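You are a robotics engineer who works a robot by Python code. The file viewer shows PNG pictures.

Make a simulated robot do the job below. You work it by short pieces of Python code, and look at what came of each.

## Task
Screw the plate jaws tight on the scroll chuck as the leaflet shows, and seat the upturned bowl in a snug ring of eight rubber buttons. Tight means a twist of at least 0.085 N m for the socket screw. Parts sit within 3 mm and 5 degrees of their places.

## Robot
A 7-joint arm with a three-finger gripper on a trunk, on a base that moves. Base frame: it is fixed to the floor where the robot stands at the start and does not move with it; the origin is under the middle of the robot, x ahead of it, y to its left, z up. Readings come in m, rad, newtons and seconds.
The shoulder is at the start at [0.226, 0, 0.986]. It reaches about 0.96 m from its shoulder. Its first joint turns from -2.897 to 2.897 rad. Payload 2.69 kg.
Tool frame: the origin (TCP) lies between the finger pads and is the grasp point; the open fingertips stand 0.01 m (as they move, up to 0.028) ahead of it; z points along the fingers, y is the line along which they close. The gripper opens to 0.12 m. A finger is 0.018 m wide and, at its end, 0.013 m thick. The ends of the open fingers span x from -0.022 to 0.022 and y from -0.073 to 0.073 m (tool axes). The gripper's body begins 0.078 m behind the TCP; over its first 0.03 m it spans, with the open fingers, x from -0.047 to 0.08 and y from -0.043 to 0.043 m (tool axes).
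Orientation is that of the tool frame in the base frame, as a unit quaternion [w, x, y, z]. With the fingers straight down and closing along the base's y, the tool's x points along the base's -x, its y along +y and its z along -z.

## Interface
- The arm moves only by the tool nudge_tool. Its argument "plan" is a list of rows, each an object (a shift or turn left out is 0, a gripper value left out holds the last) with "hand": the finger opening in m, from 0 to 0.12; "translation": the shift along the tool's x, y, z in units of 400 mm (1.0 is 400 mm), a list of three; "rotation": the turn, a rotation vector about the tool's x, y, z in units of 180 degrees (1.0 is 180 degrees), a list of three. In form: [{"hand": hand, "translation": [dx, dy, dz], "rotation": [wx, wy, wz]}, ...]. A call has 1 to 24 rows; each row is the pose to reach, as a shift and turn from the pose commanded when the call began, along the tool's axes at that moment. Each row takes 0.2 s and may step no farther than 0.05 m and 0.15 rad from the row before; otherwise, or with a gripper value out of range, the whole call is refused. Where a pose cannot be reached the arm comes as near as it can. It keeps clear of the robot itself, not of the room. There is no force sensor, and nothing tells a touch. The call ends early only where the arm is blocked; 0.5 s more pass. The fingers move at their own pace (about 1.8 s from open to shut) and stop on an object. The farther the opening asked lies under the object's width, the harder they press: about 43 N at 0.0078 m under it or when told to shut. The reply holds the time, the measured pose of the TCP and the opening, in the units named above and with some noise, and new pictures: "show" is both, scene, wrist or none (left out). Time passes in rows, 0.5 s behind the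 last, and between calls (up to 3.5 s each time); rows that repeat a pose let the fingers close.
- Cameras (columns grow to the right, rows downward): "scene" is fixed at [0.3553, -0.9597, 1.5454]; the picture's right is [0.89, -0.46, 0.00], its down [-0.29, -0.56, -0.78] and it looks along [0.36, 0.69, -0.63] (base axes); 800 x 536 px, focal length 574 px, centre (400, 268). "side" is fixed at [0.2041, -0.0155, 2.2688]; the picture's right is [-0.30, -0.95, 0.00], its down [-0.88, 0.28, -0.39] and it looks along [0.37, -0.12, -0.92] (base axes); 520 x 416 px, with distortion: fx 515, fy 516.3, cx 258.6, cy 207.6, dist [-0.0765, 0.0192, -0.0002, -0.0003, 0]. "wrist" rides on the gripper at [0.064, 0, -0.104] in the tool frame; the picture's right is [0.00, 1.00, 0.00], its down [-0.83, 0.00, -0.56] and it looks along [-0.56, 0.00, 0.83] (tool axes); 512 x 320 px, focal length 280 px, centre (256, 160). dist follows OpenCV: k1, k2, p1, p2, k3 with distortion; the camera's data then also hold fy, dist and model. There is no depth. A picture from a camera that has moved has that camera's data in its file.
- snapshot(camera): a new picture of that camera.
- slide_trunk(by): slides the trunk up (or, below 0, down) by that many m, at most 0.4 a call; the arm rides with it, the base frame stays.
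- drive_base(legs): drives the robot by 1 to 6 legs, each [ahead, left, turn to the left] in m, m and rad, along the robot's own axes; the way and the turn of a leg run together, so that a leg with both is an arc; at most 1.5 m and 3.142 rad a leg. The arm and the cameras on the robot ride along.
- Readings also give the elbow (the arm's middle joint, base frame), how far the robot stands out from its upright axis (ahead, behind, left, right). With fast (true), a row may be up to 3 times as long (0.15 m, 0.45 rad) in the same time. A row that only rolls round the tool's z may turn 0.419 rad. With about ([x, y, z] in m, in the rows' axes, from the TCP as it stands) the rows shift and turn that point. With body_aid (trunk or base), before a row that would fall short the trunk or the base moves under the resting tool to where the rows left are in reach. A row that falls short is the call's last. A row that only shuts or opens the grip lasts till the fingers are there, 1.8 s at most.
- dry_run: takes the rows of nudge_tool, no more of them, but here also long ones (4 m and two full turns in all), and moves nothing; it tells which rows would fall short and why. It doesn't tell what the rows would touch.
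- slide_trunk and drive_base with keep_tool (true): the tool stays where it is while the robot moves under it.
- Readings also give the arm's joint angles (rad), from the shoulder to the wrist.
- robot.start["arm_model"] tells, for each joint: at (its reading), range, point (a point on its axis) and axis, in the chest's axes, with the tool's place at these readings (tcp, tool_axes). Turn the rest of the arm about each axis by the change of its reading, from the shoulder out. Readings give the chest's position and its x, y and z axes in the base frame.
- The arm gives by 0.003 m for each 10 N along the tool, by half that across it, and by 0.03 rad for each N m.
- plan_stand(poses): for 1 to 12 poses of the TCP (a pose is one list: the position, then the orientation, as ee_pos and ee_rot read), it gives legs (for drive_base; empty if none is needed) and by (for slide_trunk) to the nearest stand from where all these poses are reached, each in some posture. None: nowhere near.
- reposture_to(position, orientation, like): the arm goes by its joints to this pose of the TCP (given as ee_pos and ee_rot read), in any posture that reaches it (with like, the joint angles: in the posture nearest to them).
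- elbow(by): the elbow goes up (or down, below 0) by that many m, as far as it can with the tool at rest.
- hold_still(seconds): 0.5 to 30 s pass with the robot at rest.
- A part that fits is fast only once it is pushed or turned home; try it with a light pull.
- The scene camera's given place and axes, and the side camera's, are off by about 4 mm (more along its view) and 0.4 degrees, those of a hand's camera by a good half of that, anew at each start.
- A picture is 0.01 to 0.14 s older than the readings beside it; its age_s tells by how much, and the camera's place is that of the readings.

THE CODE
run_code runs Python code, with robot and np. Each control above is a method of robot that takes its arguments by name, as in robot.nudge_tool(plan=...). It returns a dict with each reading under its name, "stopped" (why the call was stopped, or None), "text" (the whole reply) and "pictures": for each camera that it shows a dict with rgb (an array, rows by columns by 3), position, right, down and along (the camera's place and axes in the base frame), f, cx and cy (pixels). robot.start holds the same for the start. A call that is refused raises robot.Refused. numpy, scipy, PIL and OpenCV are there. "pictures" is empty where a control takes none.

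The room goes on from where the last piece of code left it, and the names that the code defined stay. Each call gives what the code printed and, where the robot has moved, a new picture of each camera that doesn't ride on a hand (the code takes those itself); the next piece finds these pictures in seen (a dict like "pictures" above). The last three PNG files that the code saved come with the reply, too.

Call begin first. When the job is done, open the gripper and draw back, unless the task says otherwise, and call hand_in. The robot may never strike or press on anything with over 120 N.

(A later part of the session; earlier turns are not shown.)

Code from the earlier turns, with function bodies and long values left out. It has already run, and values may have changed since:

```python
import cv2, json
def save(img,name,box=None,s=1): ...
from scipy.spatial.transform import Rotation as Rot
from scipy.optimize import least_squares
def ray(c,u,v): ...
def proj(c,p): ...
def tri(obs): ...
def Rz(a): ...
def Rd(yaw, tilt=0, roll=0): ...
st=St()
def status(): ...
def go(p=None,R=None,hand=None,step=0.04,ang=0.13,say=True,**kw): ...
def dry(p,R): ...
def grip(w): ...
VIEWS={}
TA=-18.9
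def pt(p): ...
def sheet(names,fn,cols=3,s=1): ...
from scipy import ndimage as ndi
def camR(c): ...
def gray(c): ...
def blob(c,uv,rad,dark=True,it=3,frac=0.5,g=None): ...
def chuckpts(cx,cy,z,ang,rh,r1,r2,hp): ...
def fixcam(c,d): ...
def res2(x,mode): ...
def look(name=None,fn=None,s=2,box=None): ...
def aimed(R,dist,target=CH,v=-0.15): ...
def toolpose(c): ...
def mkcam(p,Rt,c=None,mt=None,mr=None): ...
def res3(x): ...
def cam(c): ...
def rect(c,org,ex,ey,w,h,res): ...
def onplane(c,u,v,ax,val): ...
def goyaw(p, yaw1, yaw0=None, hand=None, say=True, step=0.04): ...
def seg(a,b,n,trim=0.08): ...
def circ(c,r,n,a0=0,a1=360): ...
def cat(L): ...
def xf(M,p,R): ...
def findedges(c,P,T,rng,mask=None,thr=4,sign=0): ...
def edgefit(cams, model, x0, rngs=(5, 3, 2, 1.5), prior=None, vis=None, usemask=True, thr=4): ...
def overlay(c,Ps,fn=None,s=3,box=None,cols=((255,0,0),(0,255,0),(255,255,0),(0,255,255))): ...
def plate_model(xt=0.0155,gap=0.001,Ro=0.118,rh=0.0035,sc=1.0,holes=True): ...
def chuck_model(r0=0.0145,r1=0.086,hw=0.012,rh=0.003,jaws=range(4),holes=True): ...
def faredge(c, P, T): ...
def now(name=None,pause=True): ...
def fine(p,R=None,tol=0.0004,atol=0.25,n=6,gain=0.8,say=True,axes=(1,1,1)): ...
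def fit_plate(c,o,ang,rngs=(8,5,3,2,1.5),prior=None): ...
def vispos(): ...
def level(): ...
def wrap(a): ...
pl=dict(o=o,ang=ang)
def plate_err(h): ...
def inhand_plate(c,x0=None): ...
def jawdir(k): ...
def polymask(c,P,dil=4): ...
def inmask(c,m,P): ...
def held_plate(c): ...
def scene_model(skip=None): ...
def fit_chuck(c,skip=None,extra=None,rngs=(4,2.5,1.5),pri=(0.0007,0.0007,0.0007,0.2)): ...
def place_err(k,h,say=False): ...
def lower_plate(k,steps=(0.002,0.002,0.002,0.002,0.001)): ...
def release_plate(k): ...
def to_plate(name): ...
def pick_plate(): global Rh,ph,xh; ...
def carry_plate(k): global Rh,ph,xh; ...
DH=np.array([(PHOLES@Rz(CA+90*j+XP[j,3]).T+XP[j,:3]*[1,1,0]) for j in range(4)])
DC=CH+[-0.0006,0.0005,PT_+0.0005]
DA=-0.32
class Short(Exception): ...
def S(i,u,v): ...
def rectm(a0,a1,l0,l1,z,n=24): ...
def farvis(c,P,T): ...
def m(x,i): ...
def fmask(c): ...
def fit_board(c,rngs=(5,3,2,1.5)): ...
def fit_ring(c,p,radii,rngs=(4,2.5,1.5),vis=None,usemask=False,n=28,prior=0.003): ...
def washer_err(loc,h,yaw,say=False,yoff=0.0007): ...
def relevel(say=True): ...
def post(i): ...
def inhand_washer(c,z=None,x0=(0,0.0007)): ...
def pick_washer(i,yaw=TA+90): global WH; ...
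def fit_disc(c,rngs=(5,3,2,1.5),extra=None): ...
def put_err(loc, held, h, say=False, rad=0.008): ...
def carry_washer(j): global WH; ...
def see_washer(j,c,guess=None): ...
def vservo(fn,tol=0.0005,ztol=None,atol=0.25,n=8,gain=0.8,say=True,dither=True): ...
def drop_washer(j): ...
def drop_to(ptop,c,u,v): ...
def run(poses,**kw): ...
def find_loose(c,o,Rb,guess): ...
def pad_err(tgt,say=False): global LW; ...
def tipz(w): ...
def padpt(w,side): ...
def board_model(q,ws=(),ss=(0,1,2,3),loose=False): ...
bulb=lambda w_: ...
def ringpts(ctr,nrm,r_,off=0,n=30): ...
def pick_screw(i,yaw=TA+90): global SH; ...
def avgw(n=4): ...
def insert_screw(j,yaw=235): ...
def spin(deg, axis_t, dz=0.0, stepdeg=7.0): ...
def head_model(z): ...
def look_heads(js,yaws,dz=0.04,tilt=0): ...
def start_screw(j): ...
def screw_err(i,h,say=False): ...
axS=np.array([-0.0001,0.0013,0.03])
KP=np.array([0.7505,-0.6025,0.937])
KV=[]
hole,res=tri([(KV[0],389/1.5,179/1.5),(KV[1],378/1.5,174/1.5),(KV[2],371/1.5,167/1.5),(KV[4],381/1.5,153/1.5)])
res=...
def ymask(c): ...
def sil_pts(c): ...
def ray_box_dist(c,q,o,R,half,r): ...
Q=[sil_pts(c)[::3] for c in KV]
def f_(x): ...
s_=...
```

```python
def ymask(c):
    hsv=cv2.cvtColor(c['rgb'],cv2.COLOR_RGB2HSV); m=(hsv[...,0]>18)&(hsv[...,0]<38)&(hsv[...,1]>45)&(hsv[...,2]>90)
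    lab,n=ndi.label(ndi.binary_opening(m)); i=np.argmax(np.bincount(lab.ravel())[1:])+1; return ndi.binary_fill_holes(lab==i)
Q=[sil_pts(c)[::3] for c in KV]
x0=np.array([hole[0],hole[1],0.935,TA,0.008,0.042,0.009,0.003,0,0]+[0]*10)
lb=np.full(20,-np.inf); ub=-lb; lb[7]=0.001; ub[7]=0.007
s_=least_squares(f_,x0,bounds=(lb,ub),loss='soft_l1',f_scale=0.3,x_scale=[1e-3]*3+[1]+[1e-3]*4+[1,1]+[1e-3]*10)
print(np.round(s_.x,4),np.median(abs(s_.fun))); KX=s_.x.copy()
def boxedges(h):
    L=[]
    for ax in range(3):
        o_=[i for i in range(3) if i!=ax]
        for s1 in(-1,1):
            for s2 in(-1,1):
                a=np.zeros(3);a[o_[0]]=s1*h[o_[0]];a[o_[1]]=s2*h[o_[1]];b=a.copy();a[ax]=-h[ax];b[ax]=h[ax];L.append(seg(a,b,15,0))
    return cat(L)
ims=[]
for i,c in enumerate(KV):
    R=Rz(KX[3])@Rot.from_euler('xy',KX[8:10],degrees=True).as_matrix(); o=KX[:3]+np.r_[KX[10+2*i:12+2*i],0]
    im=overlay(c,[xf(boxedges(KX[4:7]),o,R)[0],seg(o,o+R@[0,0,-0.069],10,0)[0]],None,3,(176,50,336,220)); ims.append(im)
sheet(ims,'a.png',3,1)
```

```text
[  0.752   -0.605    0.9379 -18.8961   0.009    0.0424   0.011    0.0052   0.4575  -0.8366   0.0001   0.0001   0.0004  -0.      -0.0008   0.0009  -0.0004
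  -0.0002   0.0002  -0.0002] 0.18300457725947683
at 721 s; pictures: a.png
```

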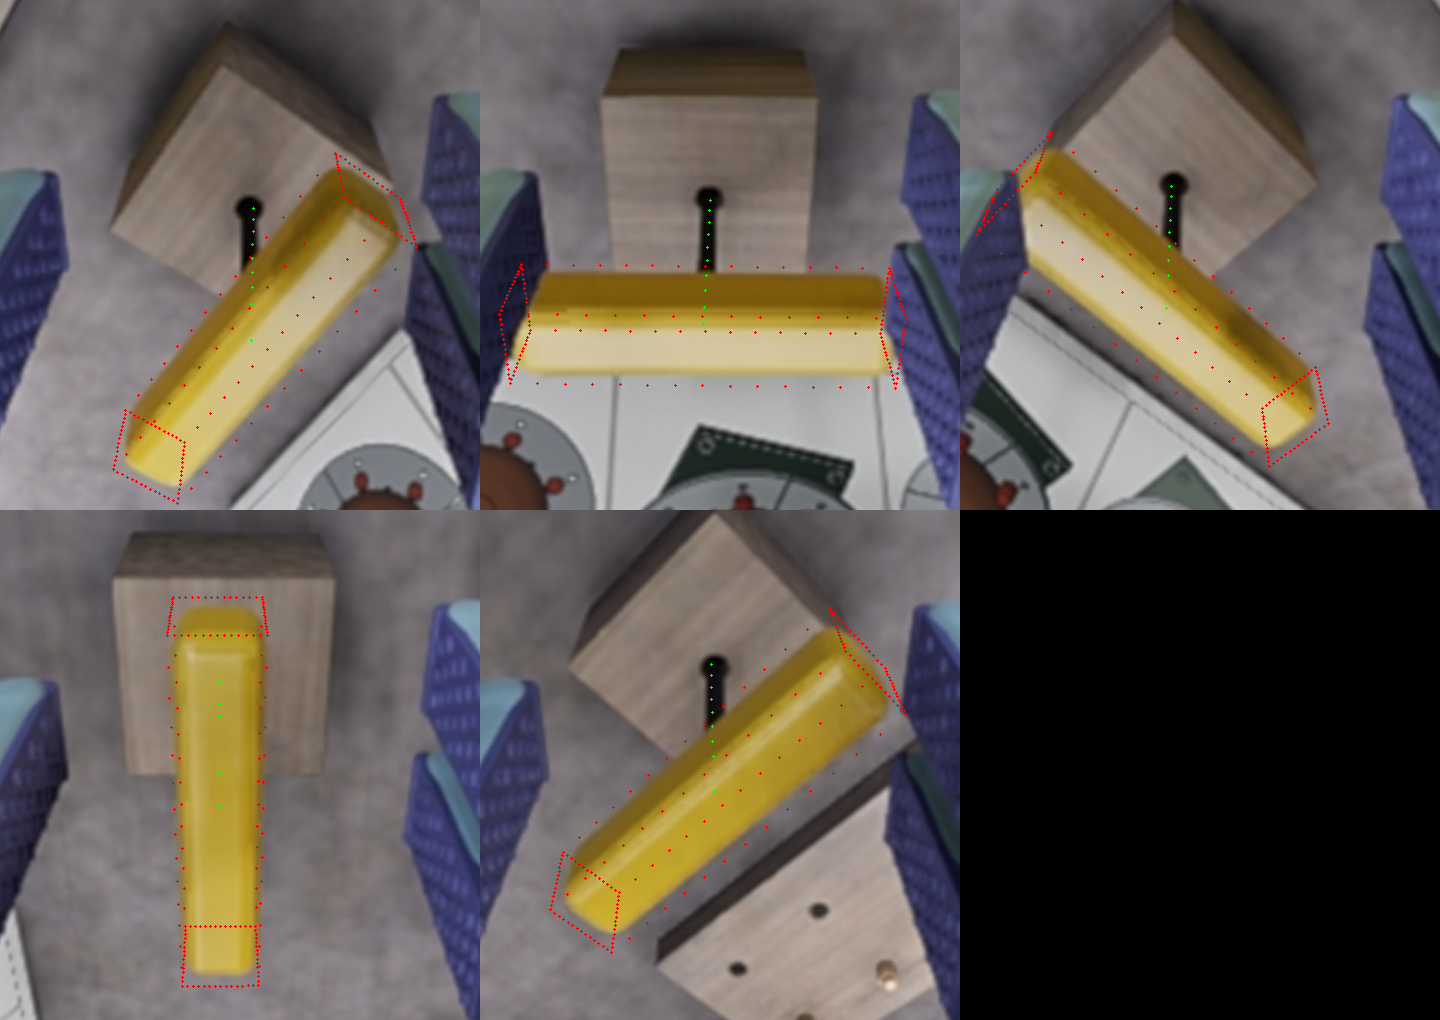

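```python
KEY=dict(c=KX[:3].copy(),yaw=KX[3],hole=hole.copy(),half=KX[4:7].copy())
HV={}
def over_screw(j,h,yaw=235,tol=0.0006):
    R=Rd(yaw); tg_=DC+Rz(DA)@DH[j,1]; ax_=np.array([axS[0],axS[1],0.])
    if st.p[2]<0.951: go([*st.p[:2],0.953],step=0.006,say=False)
    if np.linalg.norm((tg_-st.p)[:2])>0.012 and st.p[2]<0.964: go([*st.p[:2],0.966],step=0.01,say=False)
    goyaw([*(tg_-R@ax_)[:2],st.p[2]],yaw,hand=0.018,say=False); go([*st.p[:2],0.954],step=0.015,say=False); relevel(False)
    vservo(put_err(DH[j,1],ax_,0.042),tol=0.0008,ztol=0.001,say=False)
    c=avgw(4); o,Rb=fit_disc(c); HV.setdefault(j,[]).append((c,o,Rb))
    if h: vservo(put_err(DH[j,1],ax_,h),tol=tol,ztol=0.0005,gain=0.6)
    return c
def finger_stroke(j,deg=270):
    ax_=np.array([axS[0],axS[1],0.]); g_=put_err(DH[j,1],ax_,0.0)
    grip(0.012); grip(0.004); hs=[-g_()[0][2]]
    n=int(np.ceil(deg/54))
    for i in range(n):
        spin(-deg/n,axS,dz=-0.0001); e,_=g_(); hs.append(-e[2])
        if np.linalg.norm(e[:2])>0.001 and i<n-1: go(st.p+[0.3*e[0],0.3*e[1],0],say=False)
    print('TCP over disc',np.round(np.array(hs)*1e3,2),'w',st.r['gripper_width'])
    grip(0.018); go(st.p+[0,0,0.011],step=0.004,say=False)
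def headcrop(c,o,Rb,j,s=10,hw=16):
    u,v=proj(c,o+Rb@DH[j,1]+[0,0,0.005]); M=np.array([[s,0,-(u-0.5-hw)*s],[0,s,-(v-0.5-hw)*s]],float)
    return cv2.warpAffine(c['rgb'],M,(2*hw*s,2*hw*s),flags=cv2.INTER_CUBIC)
go([*st.p[:2],1.0],say=False)
over_screw(0,0.0316); finger_stroke(0); over_screw(0,0.0316); finger_stroke(0); over_screw(0,None)
sheet([headcrop(*h,0) for h in HV[0]],'a.png',4,1)
```

```text
servo 2 left mm [ 0.19 -0.41 -0.39] deg 0.00 (727, 0.34)
t 729.6 p [ 0.7313 -0.2437  0.9412] yaw -125.07 err mm [-1.4  2.4 -0.7] deg [ 0.51  0.55 -0.07] w 0.0125 q [-1.042, 1.972, 1.274, 2.03, 1.079, 1.646, -2.354]
t 730.2 p [ 0.7316 -0.2422  0.9416] yaw -125.13 err mm [-1.1  3.9 -0.3] deg [ 0.31  0.45 -0.13] w 0.0057 q [-1.042, 1.972, 1.274, 2.03, 1.08, 1.646, -2.354]
TCP over disc [32.02 31.33 31.84 31.97 31.36 31.35] w 0.0051
t 740.5 p [ 0.7311 -0.2454  0.9426] yaw -34.80 err mm [-2.   2.7  1.2] deg [0.18 0.61 0.2 ] w 0.0181 q [-0.99, 1.852, 1.211, 2.021, 1.143, 1.765, 2.297]
servo 8 left mm [-0.07 -0.21 -0.89] deg 0.00 (727, 0.36)
t 755.3 p [ 0.7309 -0.2438  0.9421] yaw -125.07 err mm [-2.4  2.6  0.7] deg [ 0.29  0.44 -0.07] w 0.0119 q [-1.042, 1.976, 1.278, 2.03, 1.077, 1.644, -2.354]
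t 756.1 p [ 0.7313 -0.2442  0.942 ] yaw -125.23 err mm [-2.   2.2  0.6] deg [ 0.29  0.44 -0.23] w 0.0078 q [-1.042, 1.976, 1.276, 2.03, 1.079, 1.642, -2.354]
TCP over disc [32.11 31.82 32.14 32.21 31.49 31.46] w 0.0051
t 766.4 p [ 0.7296 -0.2443  0.9425] yaw -35.28 err mm [-4.1  4.1  1.6] deg [-0.05  0.34 -0.27] w 0.0183 q [-0.983, 1.824, 1.192, 2.023, 1.161, 1.791, 2.292]
at 777 s; pictures: scene, side, a.png
```

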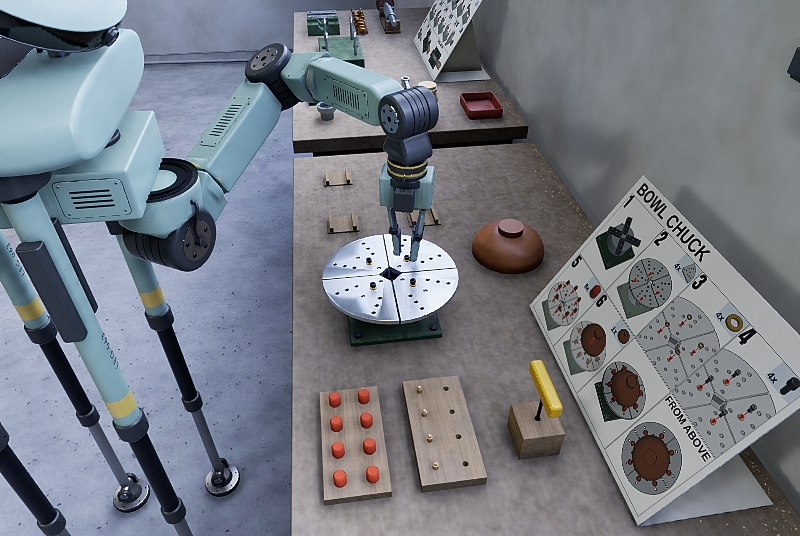

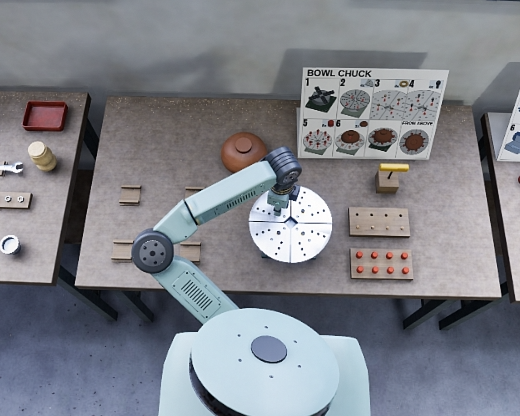

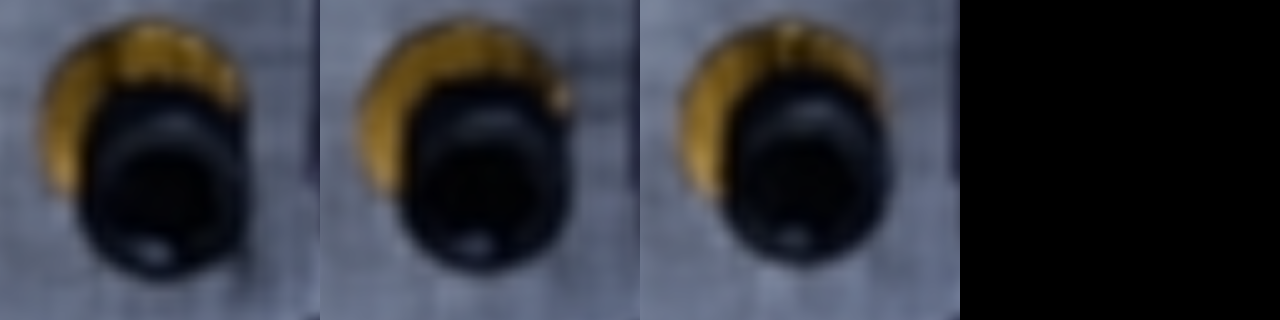

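```python
def head_h(c,o,Rb,j,r=0.005):
    P0=o+Rb@DH[j,1]; d=P0-c['position'] if 'position' in c else P0-ray(c,256,160)[0]; az=np.degrees(np.arctan2(d[1],d[0]))
    side=np.array([-np.sin(np.radians(az)),np.cos(np.radians(az)),0])
    x=edgefit([c],lambda x,i: circ(P0+[0,0,x[0]]+side*x[1],x[2],24,az-95,az+95),[0.009,0,r],rngs=(2.5,1.5,1.2),prior=[0.003,0.001,0.00005],usemask=False)
    return np.round(x*1e3,2)
print([head_h(*h,0) for h in HV[0]])
over_screw(0,0.0316); finger_stroke(0); over_screw(0,None)
print([head_h(*h,0) for h in HV[0]])
sheet([headcrop(*h,0) for h in HV[0]],'a.png',5,1)
```

```text
[array([10.24,  0.18,  4.65]), array([9.31, 0.19, 4.63]), array([8.69, 0.15, 4.54])]
servo 1 left mm [0.15 0.29 0.32] deg 0.00 (731, 0.35)
t 780.9 p [ 0.7304 -0.2435  0.9406] yaw -124.97 err mm [-2.8  4.  -0.3] deg [0.18 0.54 0.03] w 0.0119 q [-1.044, 1.967, 1.272, 2.03, 1.077, 1.642, -2.354]
t 781.7 p [ 0.7309 -0.2431  0.9407] yaw -125.08 err mm [-2.3  4.4 -0.2] deg [ 0.08  0.48 -0.08] w 0.0064 q [-1.045, 1.967, 1.272, 2.03, 1.079, 1.642, -2.354]
TCP over disc [31.4  31.03 31.42 31.5  30.82 30.82] w 0.0047
t 792.1 p [ 0.7313 -0.2467  0.9407] yaw -35.17 err mm [-2.   2.9  0.3] deg [-0.07  0.21 -0.17] w 0.0179 q [-0.979, 1.829, 1.194, 2.021, 1.166, 1.785, 2.288]
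[array([10.24,  0.18,  4.65]), array([9.31, 0.19, 4.63]), array([8.69, 0.15, 4.54]), array([8.77, 0.18, 4.56]), array([7.95, 0.2 , 4.63])]
at 803 s; pictures: scene, side, a.png
```

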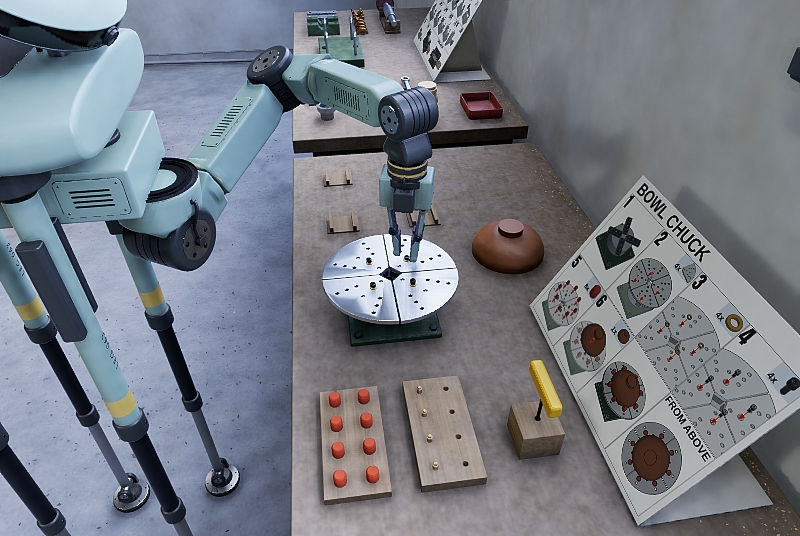

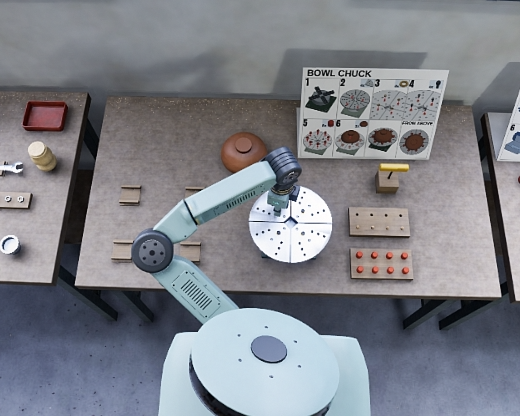

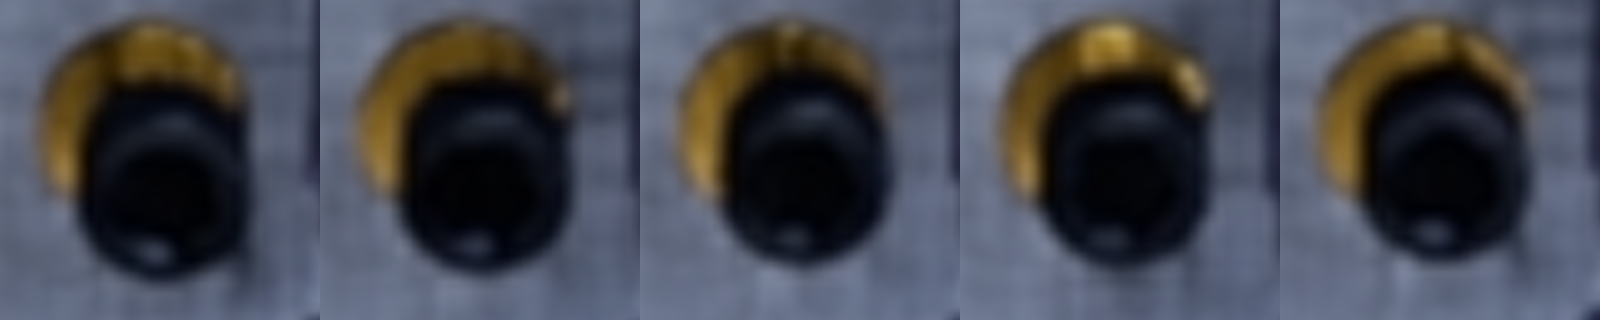

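```python
def hh(j):
    v=head_h(*HV[j][-1],j); return v[0]+(v[2]-4.6)*1.6
def run_down(j,nmax=5):
    hs=[]
    for k in range(nmax+1):
        over_screw(j,None); hs.append(hh(j)); print('screw',j,'head heights',np.round(hs,2))
        if k==nmax or (k>0 and hs[-2]-hs[-1]<0.4): break
        vservo(put_err(DH[j,1],np.array([axS[0],axS[1],0.]),0.0316 if hs[-1]>8.4 else 0.0313),tol=0.0006,ztol=0.0005,gain=0.6,say=False)
        finger_stroke(j)
    return hs
_status=status
def grip(w,say=False):
    r=robot.nudge_tool(plan=[{'hand':float(w)}]); st.r=r; st.hand=w
    if say: status()
run_down(0,2)
sheet([headcrop(*h,0) for h in HV[0][-4:]],'a.png',5,1)
```

```text
screw 0 head heights [8.06]
TCP over disc [31.26 30.77 31.23 31.19 30.48 30.49] w 0.0057
screw 0 head heights [8.06 7.3 ]
TCP over disc [30.77 29.81 30.51 31.17 33.36 33.56] w 0.0041
screw 0 head heights [8.06 7.3  7.04]
at 860 s; pictures: scene, side, a.png
```

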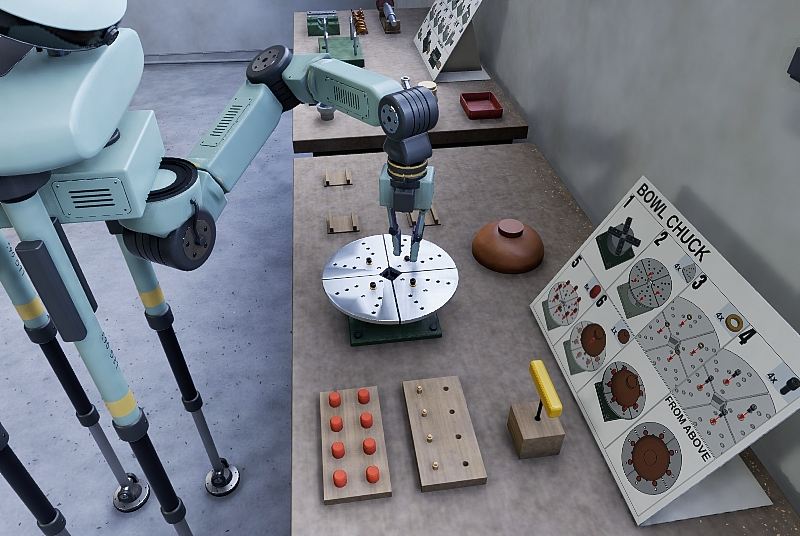

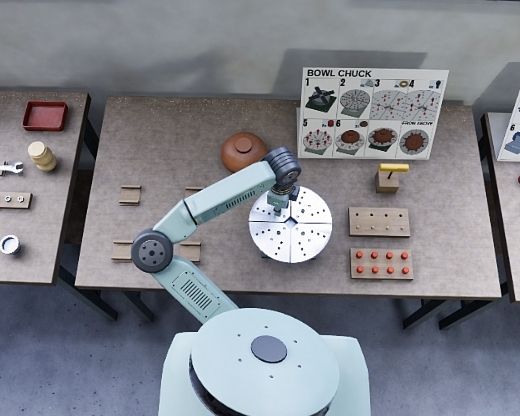

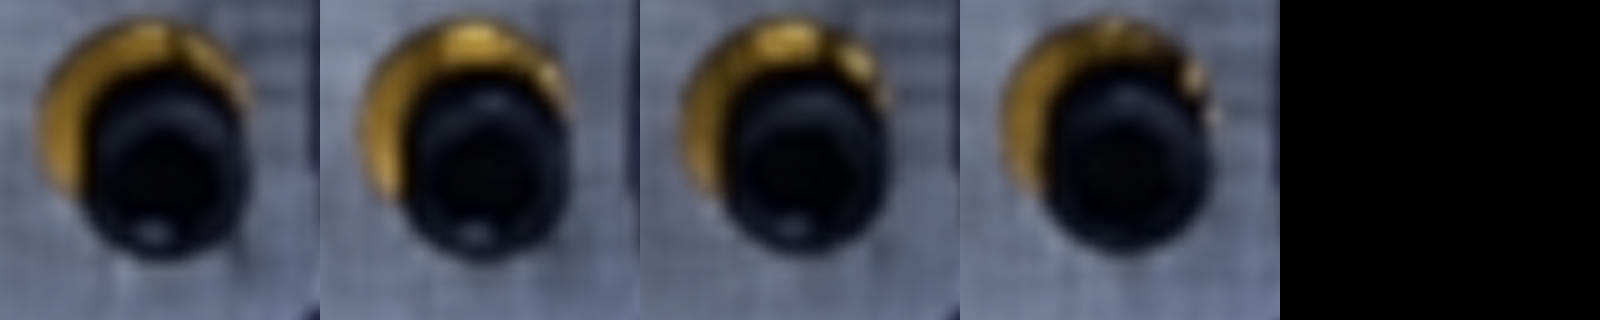

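```python
def finger_stroke(j,deg=288):
    ax_=np.array([axS[0],axS[1],0.]); g_=put_err(DH[j,1],ax_,0.0)
    grip(0.012); grip(0.004); hs=[-g_()[0][2]]
    n=int(np.ceil(deg/48)); done=0
    for i in range(n):
        spin(-deg/n,axS,dz=-0.0001); done+=deg/n; e,_=g_(); hs.append(-e[2])
        if hs[-1]-min(hs)>0.0014: break
        if np.linalg.norm(e[:2])>0.001 and i<n-1: go(st.p+[0.3*e[0],0.3*e[1],0],say=False)
    print('  turned',done,'TCP over disc',np.round(np.array(hs)*1e3,2),'w',st.r['gripper_width'])
    grip(0.018); go(st.p+[0,0,0.011],step=0.004,say=False); return done
def run_down(j,nmax=6):
    hs=[]; done=0
    for k in range(nmax+1):
        over_screw(j,None); hs.append(hh(j)); print('screw',j,'head heights',np.round(hs,2))
        if k==nmax or (k>0 and hs[-2]-hs[-1]<done/360-0.25 and hs[-1]<7.8): break
        vservo(put_err(DH[j,1],np.array([axS[0],axS[1],0.]),0.0318 if hs[-1]>8.4 else 0.0313),tol=0.0006,ztol=0.0005,gain=0.6,say=False)
        done=finger_stroke(j,288 if hs[-1]>7.4 else 192)
    return hs
run_down(1)
sheet([headcrop(*h,1) for h in HV[1][-5:]],'a.png',5,1)
```

```text
screw 1 head heights [10.17]
  turned 288.0 TCP over disc [32.29 32.38 32.13 32.29 32.3  31.49 31.86] w 0.0057
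screw 1 head heights [10.17  9.42]
  turned 288.0 TCP over disc [31.83 31.82 31.7  31.95 31.81 31.28 31.61] w 0.006
screw 1 head heights [10.17  9.42  8.56]
  turned 288.0 TCP over disc [32.05 31.88 31.45 31.57 31.31 30.63 30.9 ] w 0.0055
screw 1 head heights [10.17  9.42  8.56  7.7 ]
  turned 288.0 TCP over disc [30.94 31.06 30.7  30.99 30.87 30.32 33.17] w 0.0
screw 1 head heights [10.17  9.42  8.56  7.7   7.01]
  turned 192.0 TCP over disc [30.97 30.85 30.51 30.74 30.93] w 0.0083
screw 1 head heights [10.17  9.42  8.56  7.7   7.01  7.08]
at 990 s; pictures: scene, side, a.png
```

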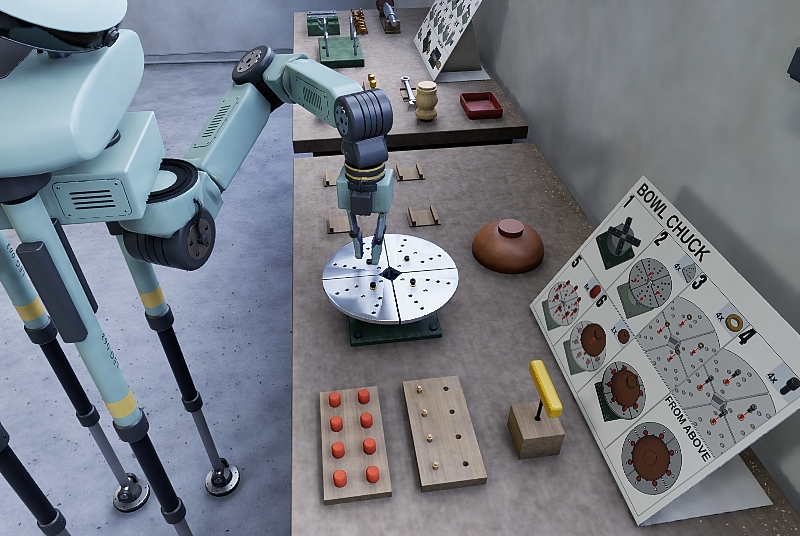

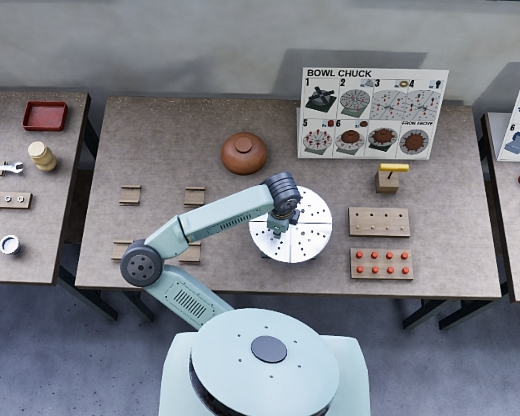

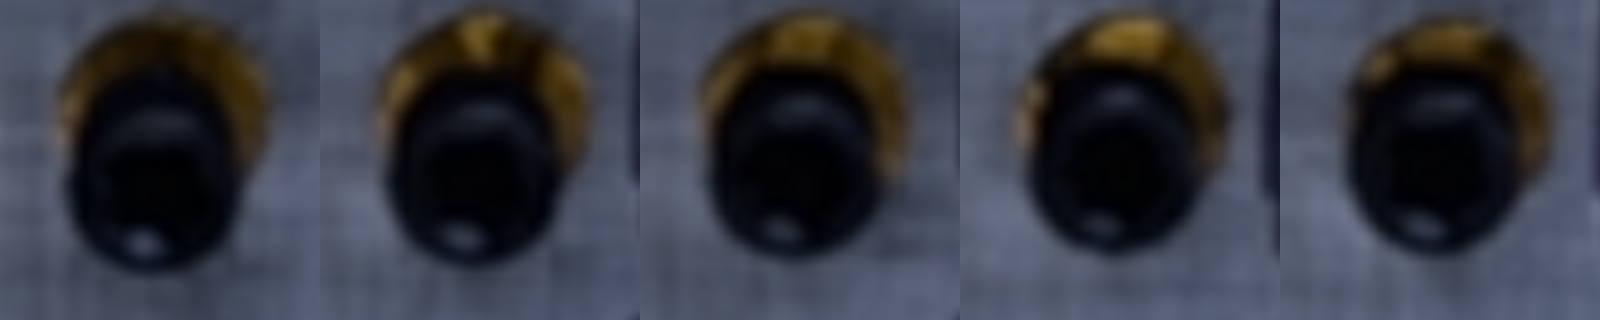

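```python
def run_down(j,nmax=6):
    hs=[]; done=0
    for k in range(nmax+1):
        over_screw(j,None); hs.append(hh(j)); print('screw',j,'head heights',np.round(hs,2))
        if k==nmax or (k>0 and hs[-1]<7.8 and (hs[-2]-hs[-1]<done/360-0.2 or st.wl<0.003)): break
        vservo(put_err(DH[j,1],np.array([axS[0],axS[1],0.]),0.0318 if hs[-1]>8.4 else 0.0313),tol=0.0006,ztol=0.0005,gain=0.6,say=False)
        done=finger_stroke(j,288 if hs[-1]>7.45 else 192)
    return hs
_fs=finger_stroke
def finger_stroke(j,deg=288):
    ax_=np.array([axS[0],axS[1],0.]); g_=put_err(DH[j,1],ax_,0.0)
    grip(0.012); grip(0.004); hs=[-g_()[0][2]]
    n=int(np.ceil(deg/48)); done=0
    for i in range(n):
        spin(-deg/n,axS,dz=-0.0001); done+=deg/n; e,_=g_(); hs.append(-e[2])
        if hs[-1]-min(hs)>0.0014: break
        if np.linalg.norm(e[:2])>0.001 and i<n-1: go(st.p+[0.3*e[0],0.3*e[1],0],say=False)
    st.wl=st.r['gripper_width']; print('  turned',done,'TCP over disc',np.round(np.array(hs)*1e3,2),'w',st.wl)
    grip(0.018); go(st.p+[0,0,0.011],step=0.004,say=False); return done
run_down(2); run_down(3)
sheet([headcrop(*h,2) for h in HV[2][-5:]]+[headcrop(*h,3) for h in HV[3][-5:]],'a.png',5,1)
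```

```text
screw 2 head heights [10.2]
  turned 288.0 TCP over disc [32.29 32.75 32.89 32.75 32.48 32.5  32.43] w 0.0059
screw 2 head heights [10.2  9.5]
  turned 288.0 TCP over disc [31.11 31.46 31.72 31.67 31.5  31.77 31.56] w 0.0056
screw 2 head heights [10.2   9.5   8.78]
  turned 288.0 TCP over disc [31.34 31.67 31.66 31.56 31.14 31.49 31.31] w 0.0057
screw 2 head heights [10.2   9.5   8.78  7.71]
  turned 240.0 TCP over disc [31.33 31.75 31.9  31.51 31.34 32.75] w 0.0
screw 2 head heights [10.2   9.5   8.78  7.71  7.21]
screw 3 head heights [10.11]
  turned 288.0 TCP over disc [32.16 32.07 32.57 32.55 32.07 31.8  32.5 ] w 0.0056
screw 3 head heights [10.11  9.45]
  turned 288.0 TCP over disc [32.1  32.19 32.35 32.12 31.6  31.25 31.84] w 0.0057
screw 3 head heights [10.11  9.45  9.92]
  turned 288.0 TCP over disc [31.5  31.24 31.57 31.25 30.81 30.38 30.94] w 0.0056
screw 3 head heights [10.11  9.45  9.92  9.13]
  turned 240.0 TCP over disc [31.56 31.59 31.77 31.71 31.19 33.17] w 0.0034
screw 3 head heights [10.11  9.45  9.92  9.13  7.24]
  turned 192.0 TCP over disc [31.43 30.79 31.17 31.04 30.76] w 0.0055
screw 3 head heights [10.11  9.45  9.92  9.13  7.24  7.19]
at 1230 s; pictures: scene, side, a.png
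```

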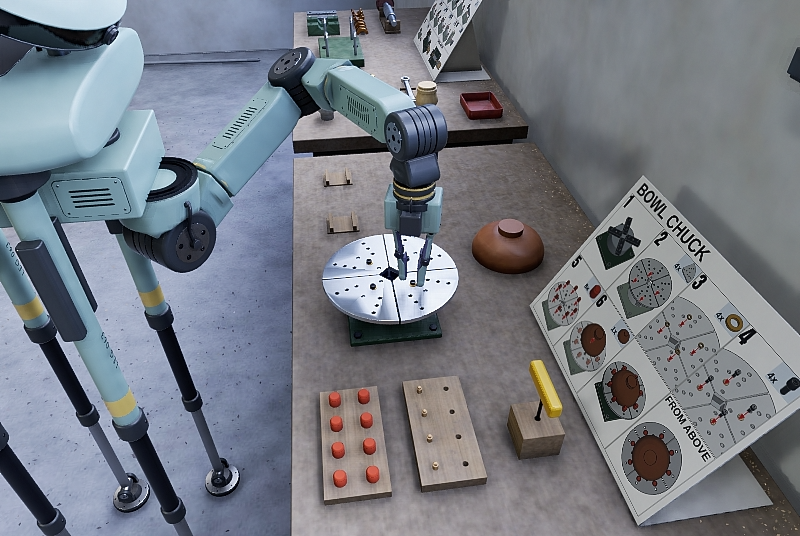

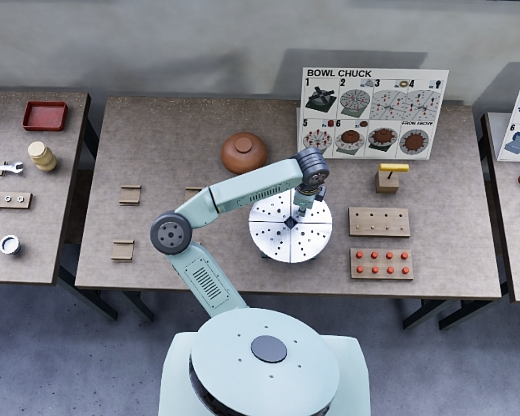

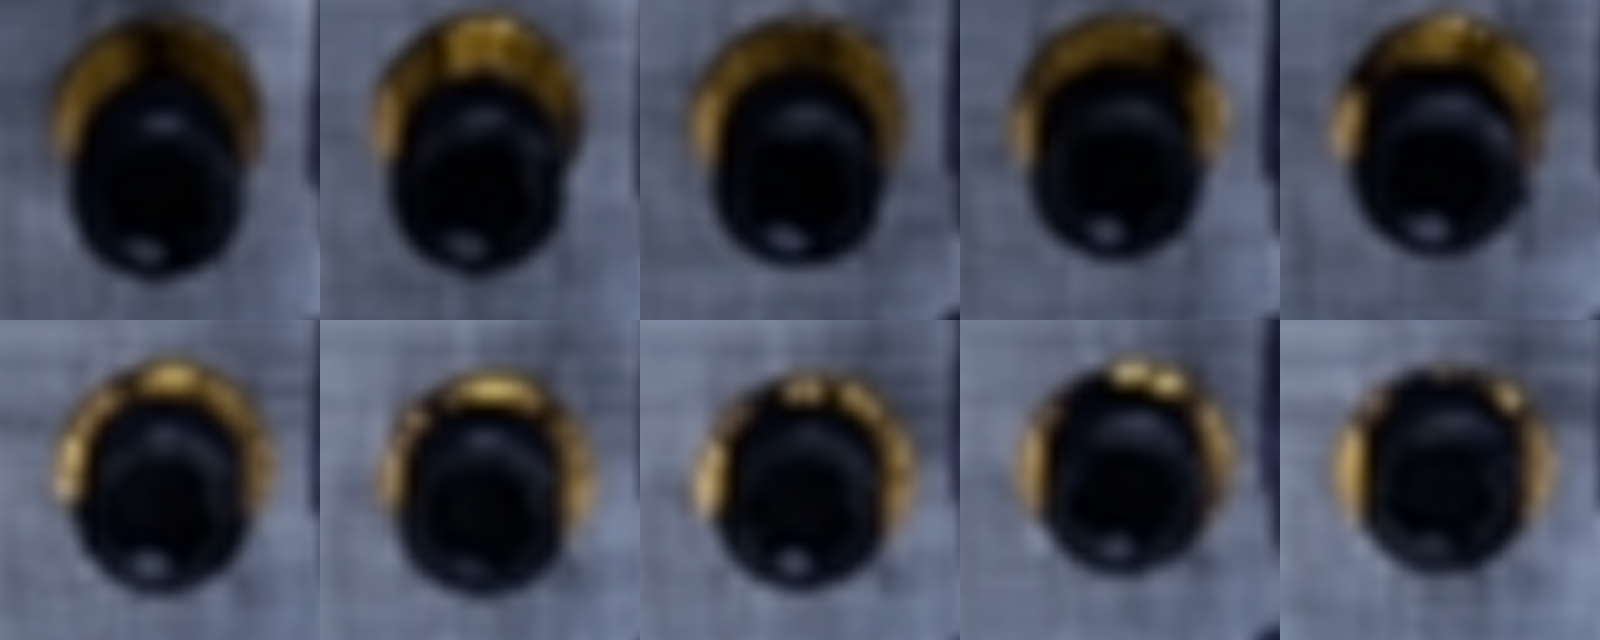

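```python
KT=-18; KY=KEY['yaw']+270
RK=Rd(KY,KT)
uK=RK.T@np.array([0,0,-1.]); hK=np.cross([0,1,0],uK); print(uK,hK)
HC=np.array([0,0.0,0.013])-0.010*hK   # handle centre in the tool frame
pK=KEY['c']-RK@HC; print(pK,pt(pK))
go([*st.p[:2],1.02],step=0.02,hand=0.045)
print(dry(pK+[0,0,0.06],RK)); print(dry(pK,RK))
```

```text
[0.309  0.     0.9511] [ 0.9511  0.     -0.309 ]
[ 0.7565 -0.5917  0.9503] [ 0.9074 -0.3148  0.9503]
t 1230.9 p [ 0.7086 -0.3046  1.0222] yaw -125.38 err mm [-2.8  5.1  2.2] deg [ 0.23  0.39 -0.38] w 0.0452 q [-0.85, 2.079, 1.185, 1.85, 0.965, 1.758, -2.443]
every row is in reach
every row is in reach
at 1231 s; pictures: scene, side
```

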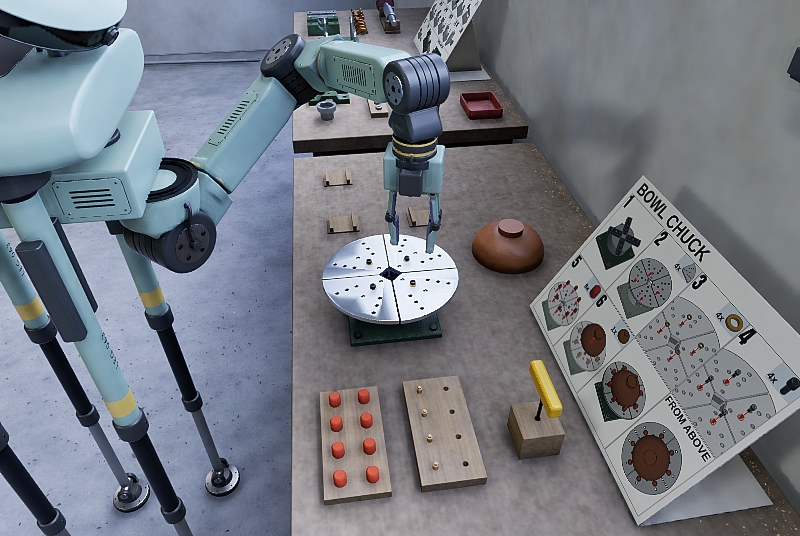

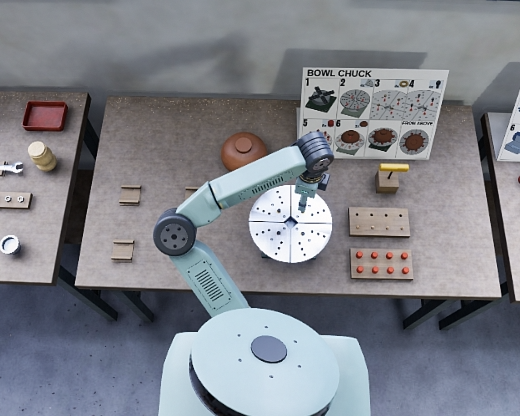

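```python
go(pK+[0,0,0.07],RK); st.yaw=KY
go(pK+[0,0,0.04],step=0.015)
def fit_handle(c,o0,R0,prior=(2,2,2,2,2,2),half=None):
    half=KEY['half'] if half is None else half
    q=sil_pts(c)[::2]
    def f(x):
        return np.concatenate([ray_box_dist(c,q,o0+x[:3]*1e-3,R0@Rot.from_rotvec(np.radians(x[3:6])).as_matrix(),half,KX[7])*1e3+0.3,0.3*x/np.array(prior)])
    s=least_squares(f,np.zeros(6),loss='soft_l1',f_scale=0.3,diff_step=None)
    fit_handle.info=(len(q),round(float(np.median(abs(s.fun))),2))
    return o0+s.x[:3]*1e-3,R0@Rot.from_rotvec(np.radians(s.x[3:6])).as_matrix(),s.x
c=avgw(3); o,Rh,x=fit_handle(c,KEY['c'],Rz(KEY['yaw']),prior=(2,2,0.5,0.3,0.1,2)); print(x,fit_handle.info)
overlay(c,[xf(boxedges(KEY['half']),o,Rh)[0],seg(o,o+Rh@[0,0,-0.069],10,0)[0]],'a.png',3)
```

```text
t 1233.0 p [ 0.7522 -0.5915  1.0198] yaw -109.20 err mm [-4.3  0.2 -0.5] deg [ 0.5   0.42 -0.31] w 0.0452 q [-0.103, 1.974, 1.445, 1.089, 1.101, 1.592, -2.651]
t 1234.1 p [ 0.7529 -0.5891  0.99  ] yaw -109.14 err mm [-3.6  2.6 -0.3] deg [-0.05  0.61 -0.24] w 0.0452 q [-0.14, 1.936, 1.457, 1.164, 1.115, 1.534, -2.667]
[-0.5048  1.1514 -0.5327 -0.7051  0.0004 -0.0215] (154, 0.13)
at 1235 s; pictures: scene, side, a.png
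```

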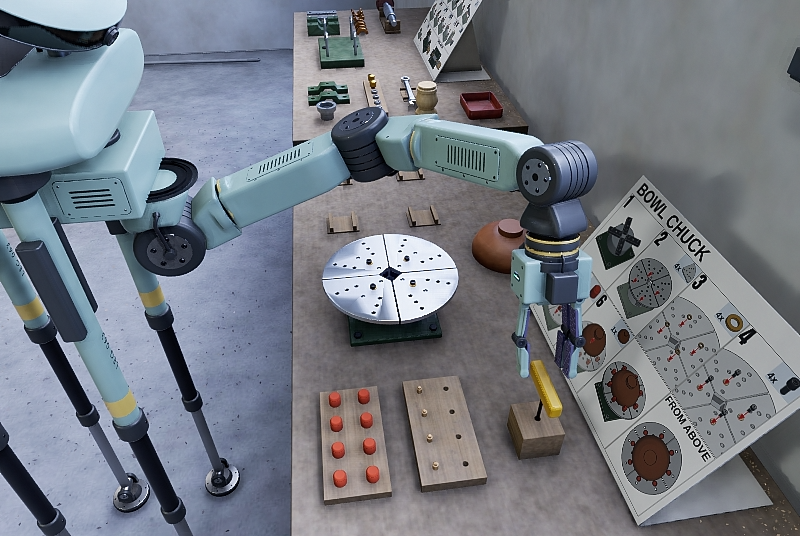

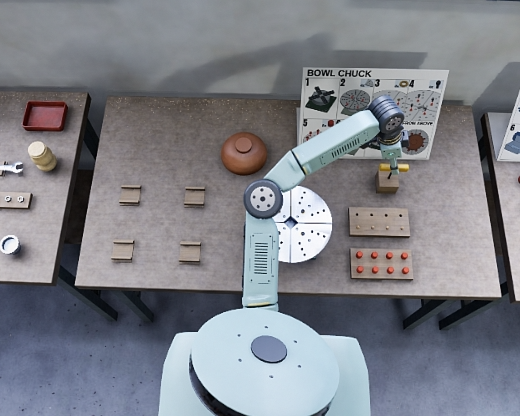

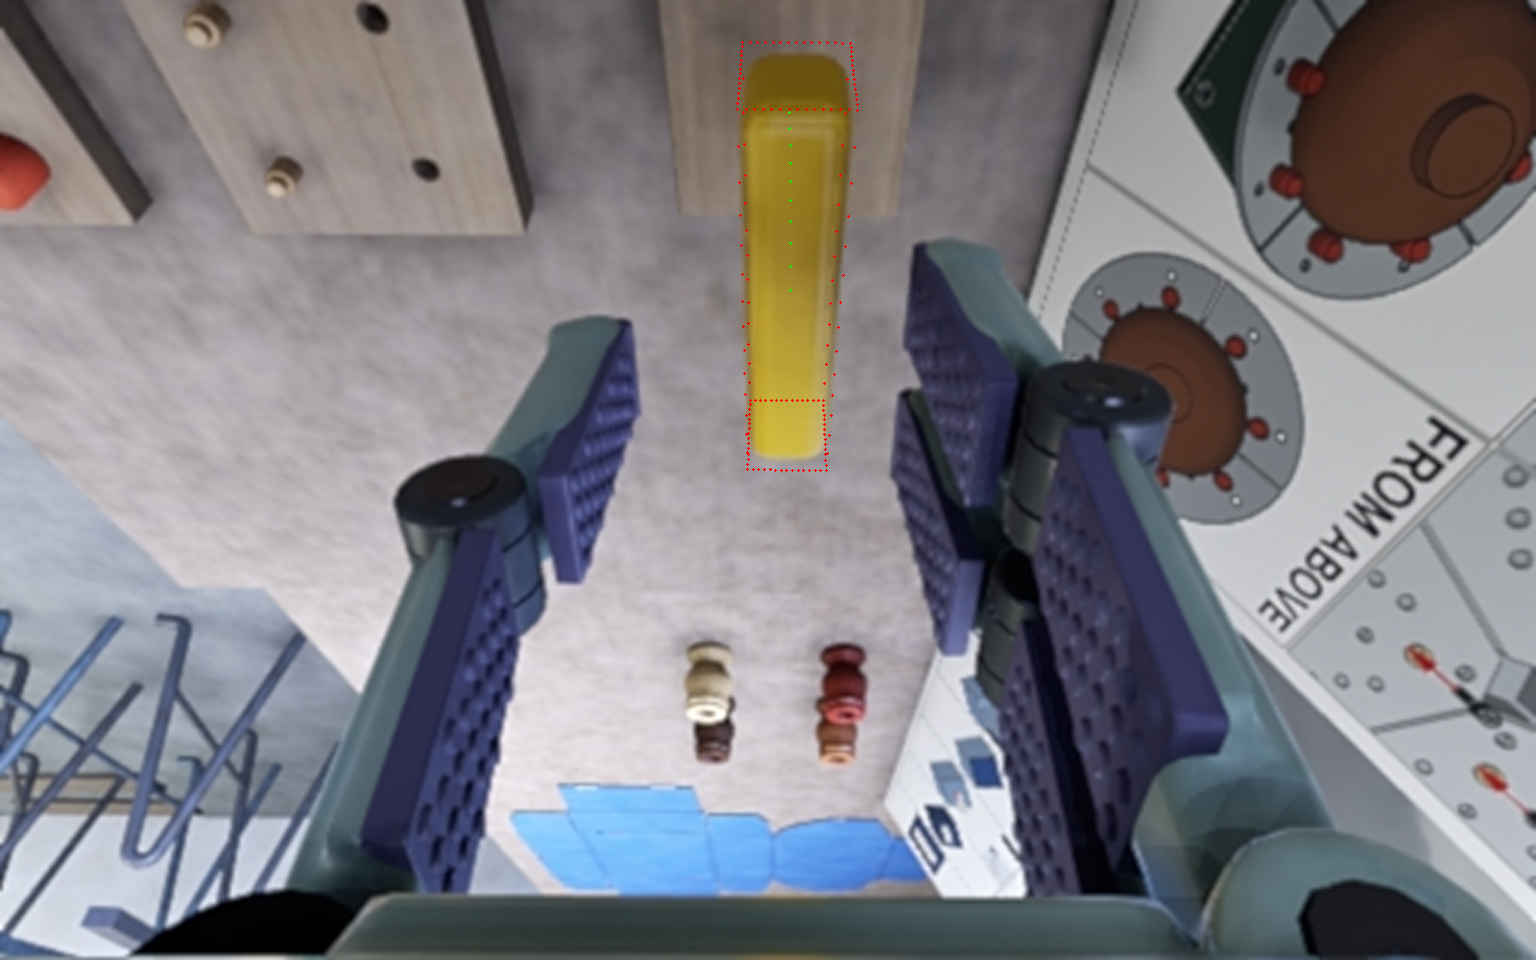

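```python
def relevelR(Rt):
    pm,Rm=toolpose(look()); rv=Rot.from_matrix(Rt@Rm.T).as_rotvec()
    if np.linalg.norm(rv)>np.radians(0.2): go(None,Rot.from_rotvec(rv*0.8).as_matrix()@st.R,say=False)
    pm,Rm=toolpose(look()); print('turn error',np.round(np.degrees(rv),2),'->',np.round(np.degrees(Rot.from_matrix(Rt@Rm.T).as_rotvec()),2))
def key_err(h):
    def fn():
        c=now(pause=False); o,Rh,x=fit_handle(c,KEY['c'],Rz(KEY['yaw']),prior=(2,2,0.5,0.3,0.1,2)); pl.update(c=c,o=o,R=Rh); edgefit.info=fit_handle.info
        return o+[0,0,h]-(c['p']+c['R']@HC),0.
    return fn
relevelR(RK)
vservo(key_err(0.02),tol=0.001,ztol=0.001)
vservo(key_err(0.0),tol=0.0005,ztol=0.001,gain=0.7)
c=pl['c']; ims=[c['rgb']]; print(c['R'].T@(pl['o']-c['p']),HC)
grip(0.022,True); grip(0.012,True); grip(0.006,True); c=avgw(3); ims.append(c['rgb']); KG=dict(p=st.p.copy(),R=st.R.copy(),pm=c['p'],Rm=c['R'],c=c)
sheet(ims,'a.png',2,1.5)
```

```text
turn error [ 0.02 -0.61  0.2 ] -> [-0.1  -0.2   0.23]
servo 3 left mm [-0.92  0.2   0.71] deg 0.00 (162, 0.16)
servo 2 left mm [ 0.02 -0.37 -0.34] deg 0.00 (167, 0.18)
[-0.0097  0.0001  0.0165] [-0.0095  0.      0.0161]
t 1239.1 p [ 0.7554 -0.5929  0.9477] yaw -109.11 err mm [-4.5  1.2  0.3] deg [ 0.16  0.4  -0.38] w 0.022 q [-0.157, 1.888, 1.497, 1.227, 1.154, 1.464, -2.679]
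t 1240.2 p [ 0.7554 -0.593   0.9477] yaw -109.11 err mm [-4.5  1.1  0.3] deg [ 0.16  0.4  -0.38] w 0.0181 q [-0.157, 1.888, 1.497, 1.227, 1.154, 1.464, -2.679]
t 1240.8 p [ 0.7554 -0.593   0.9476] yaw -109.11 err mm [-4.5  1.1  0.2] deg [ 0.16  0.4  -0.38] w 0.0181 q [-0.157, 1.888, 1.497, 1.227, 1.154, 1.464, -2.679]
at 1241 s; pictures: scene, side, a.png
```

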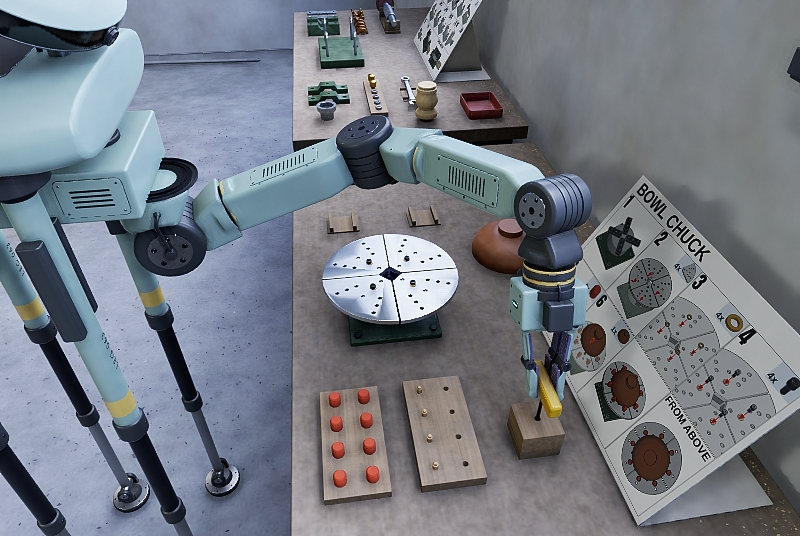

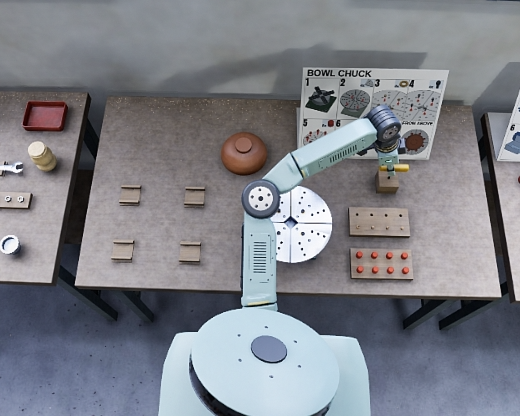

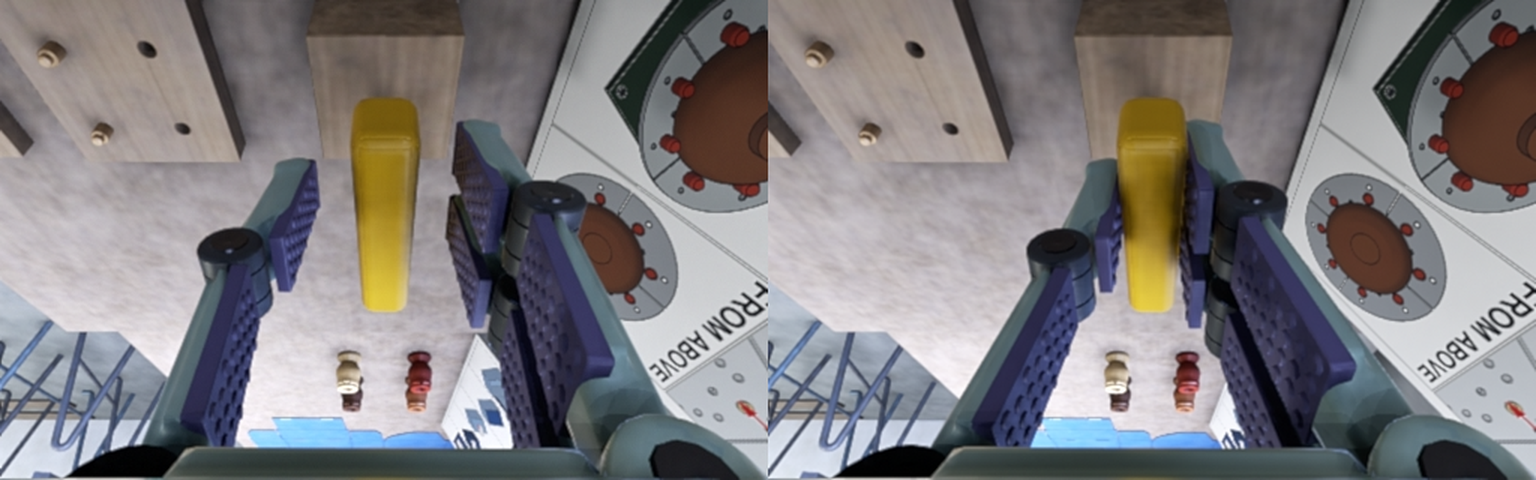

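```python
KL=[]
for dz in [0.01,0.02,0.03,0.04,0.05,0.065]:
    go(KG['p']+[0,0,dz],step=0.004,say=False); c=avgw(3); KL.append(c); print(np.round((c['p']-KG['pm'])*1e3,1))
sheet([c['rgb'][0:130,196:316] for c in KL],'a.png',3,4)
sc=robot.snapshot(camera='scene')['pictures']['scene']; save(sc['rgb'],'b.png',(480,290,600,470),5)
```

```text
[ 0.6  0.9 10.5]
[ 1.4  1.1 20.1]
[ 0.8 -0.5 30.4]
[ 1.1  0.1 40.3]
[ 0.2 -0.1 49.5]
[ 1.5  0.1 65.2]
at 1250 s; pictures: scene, side, a.png, b.png
```

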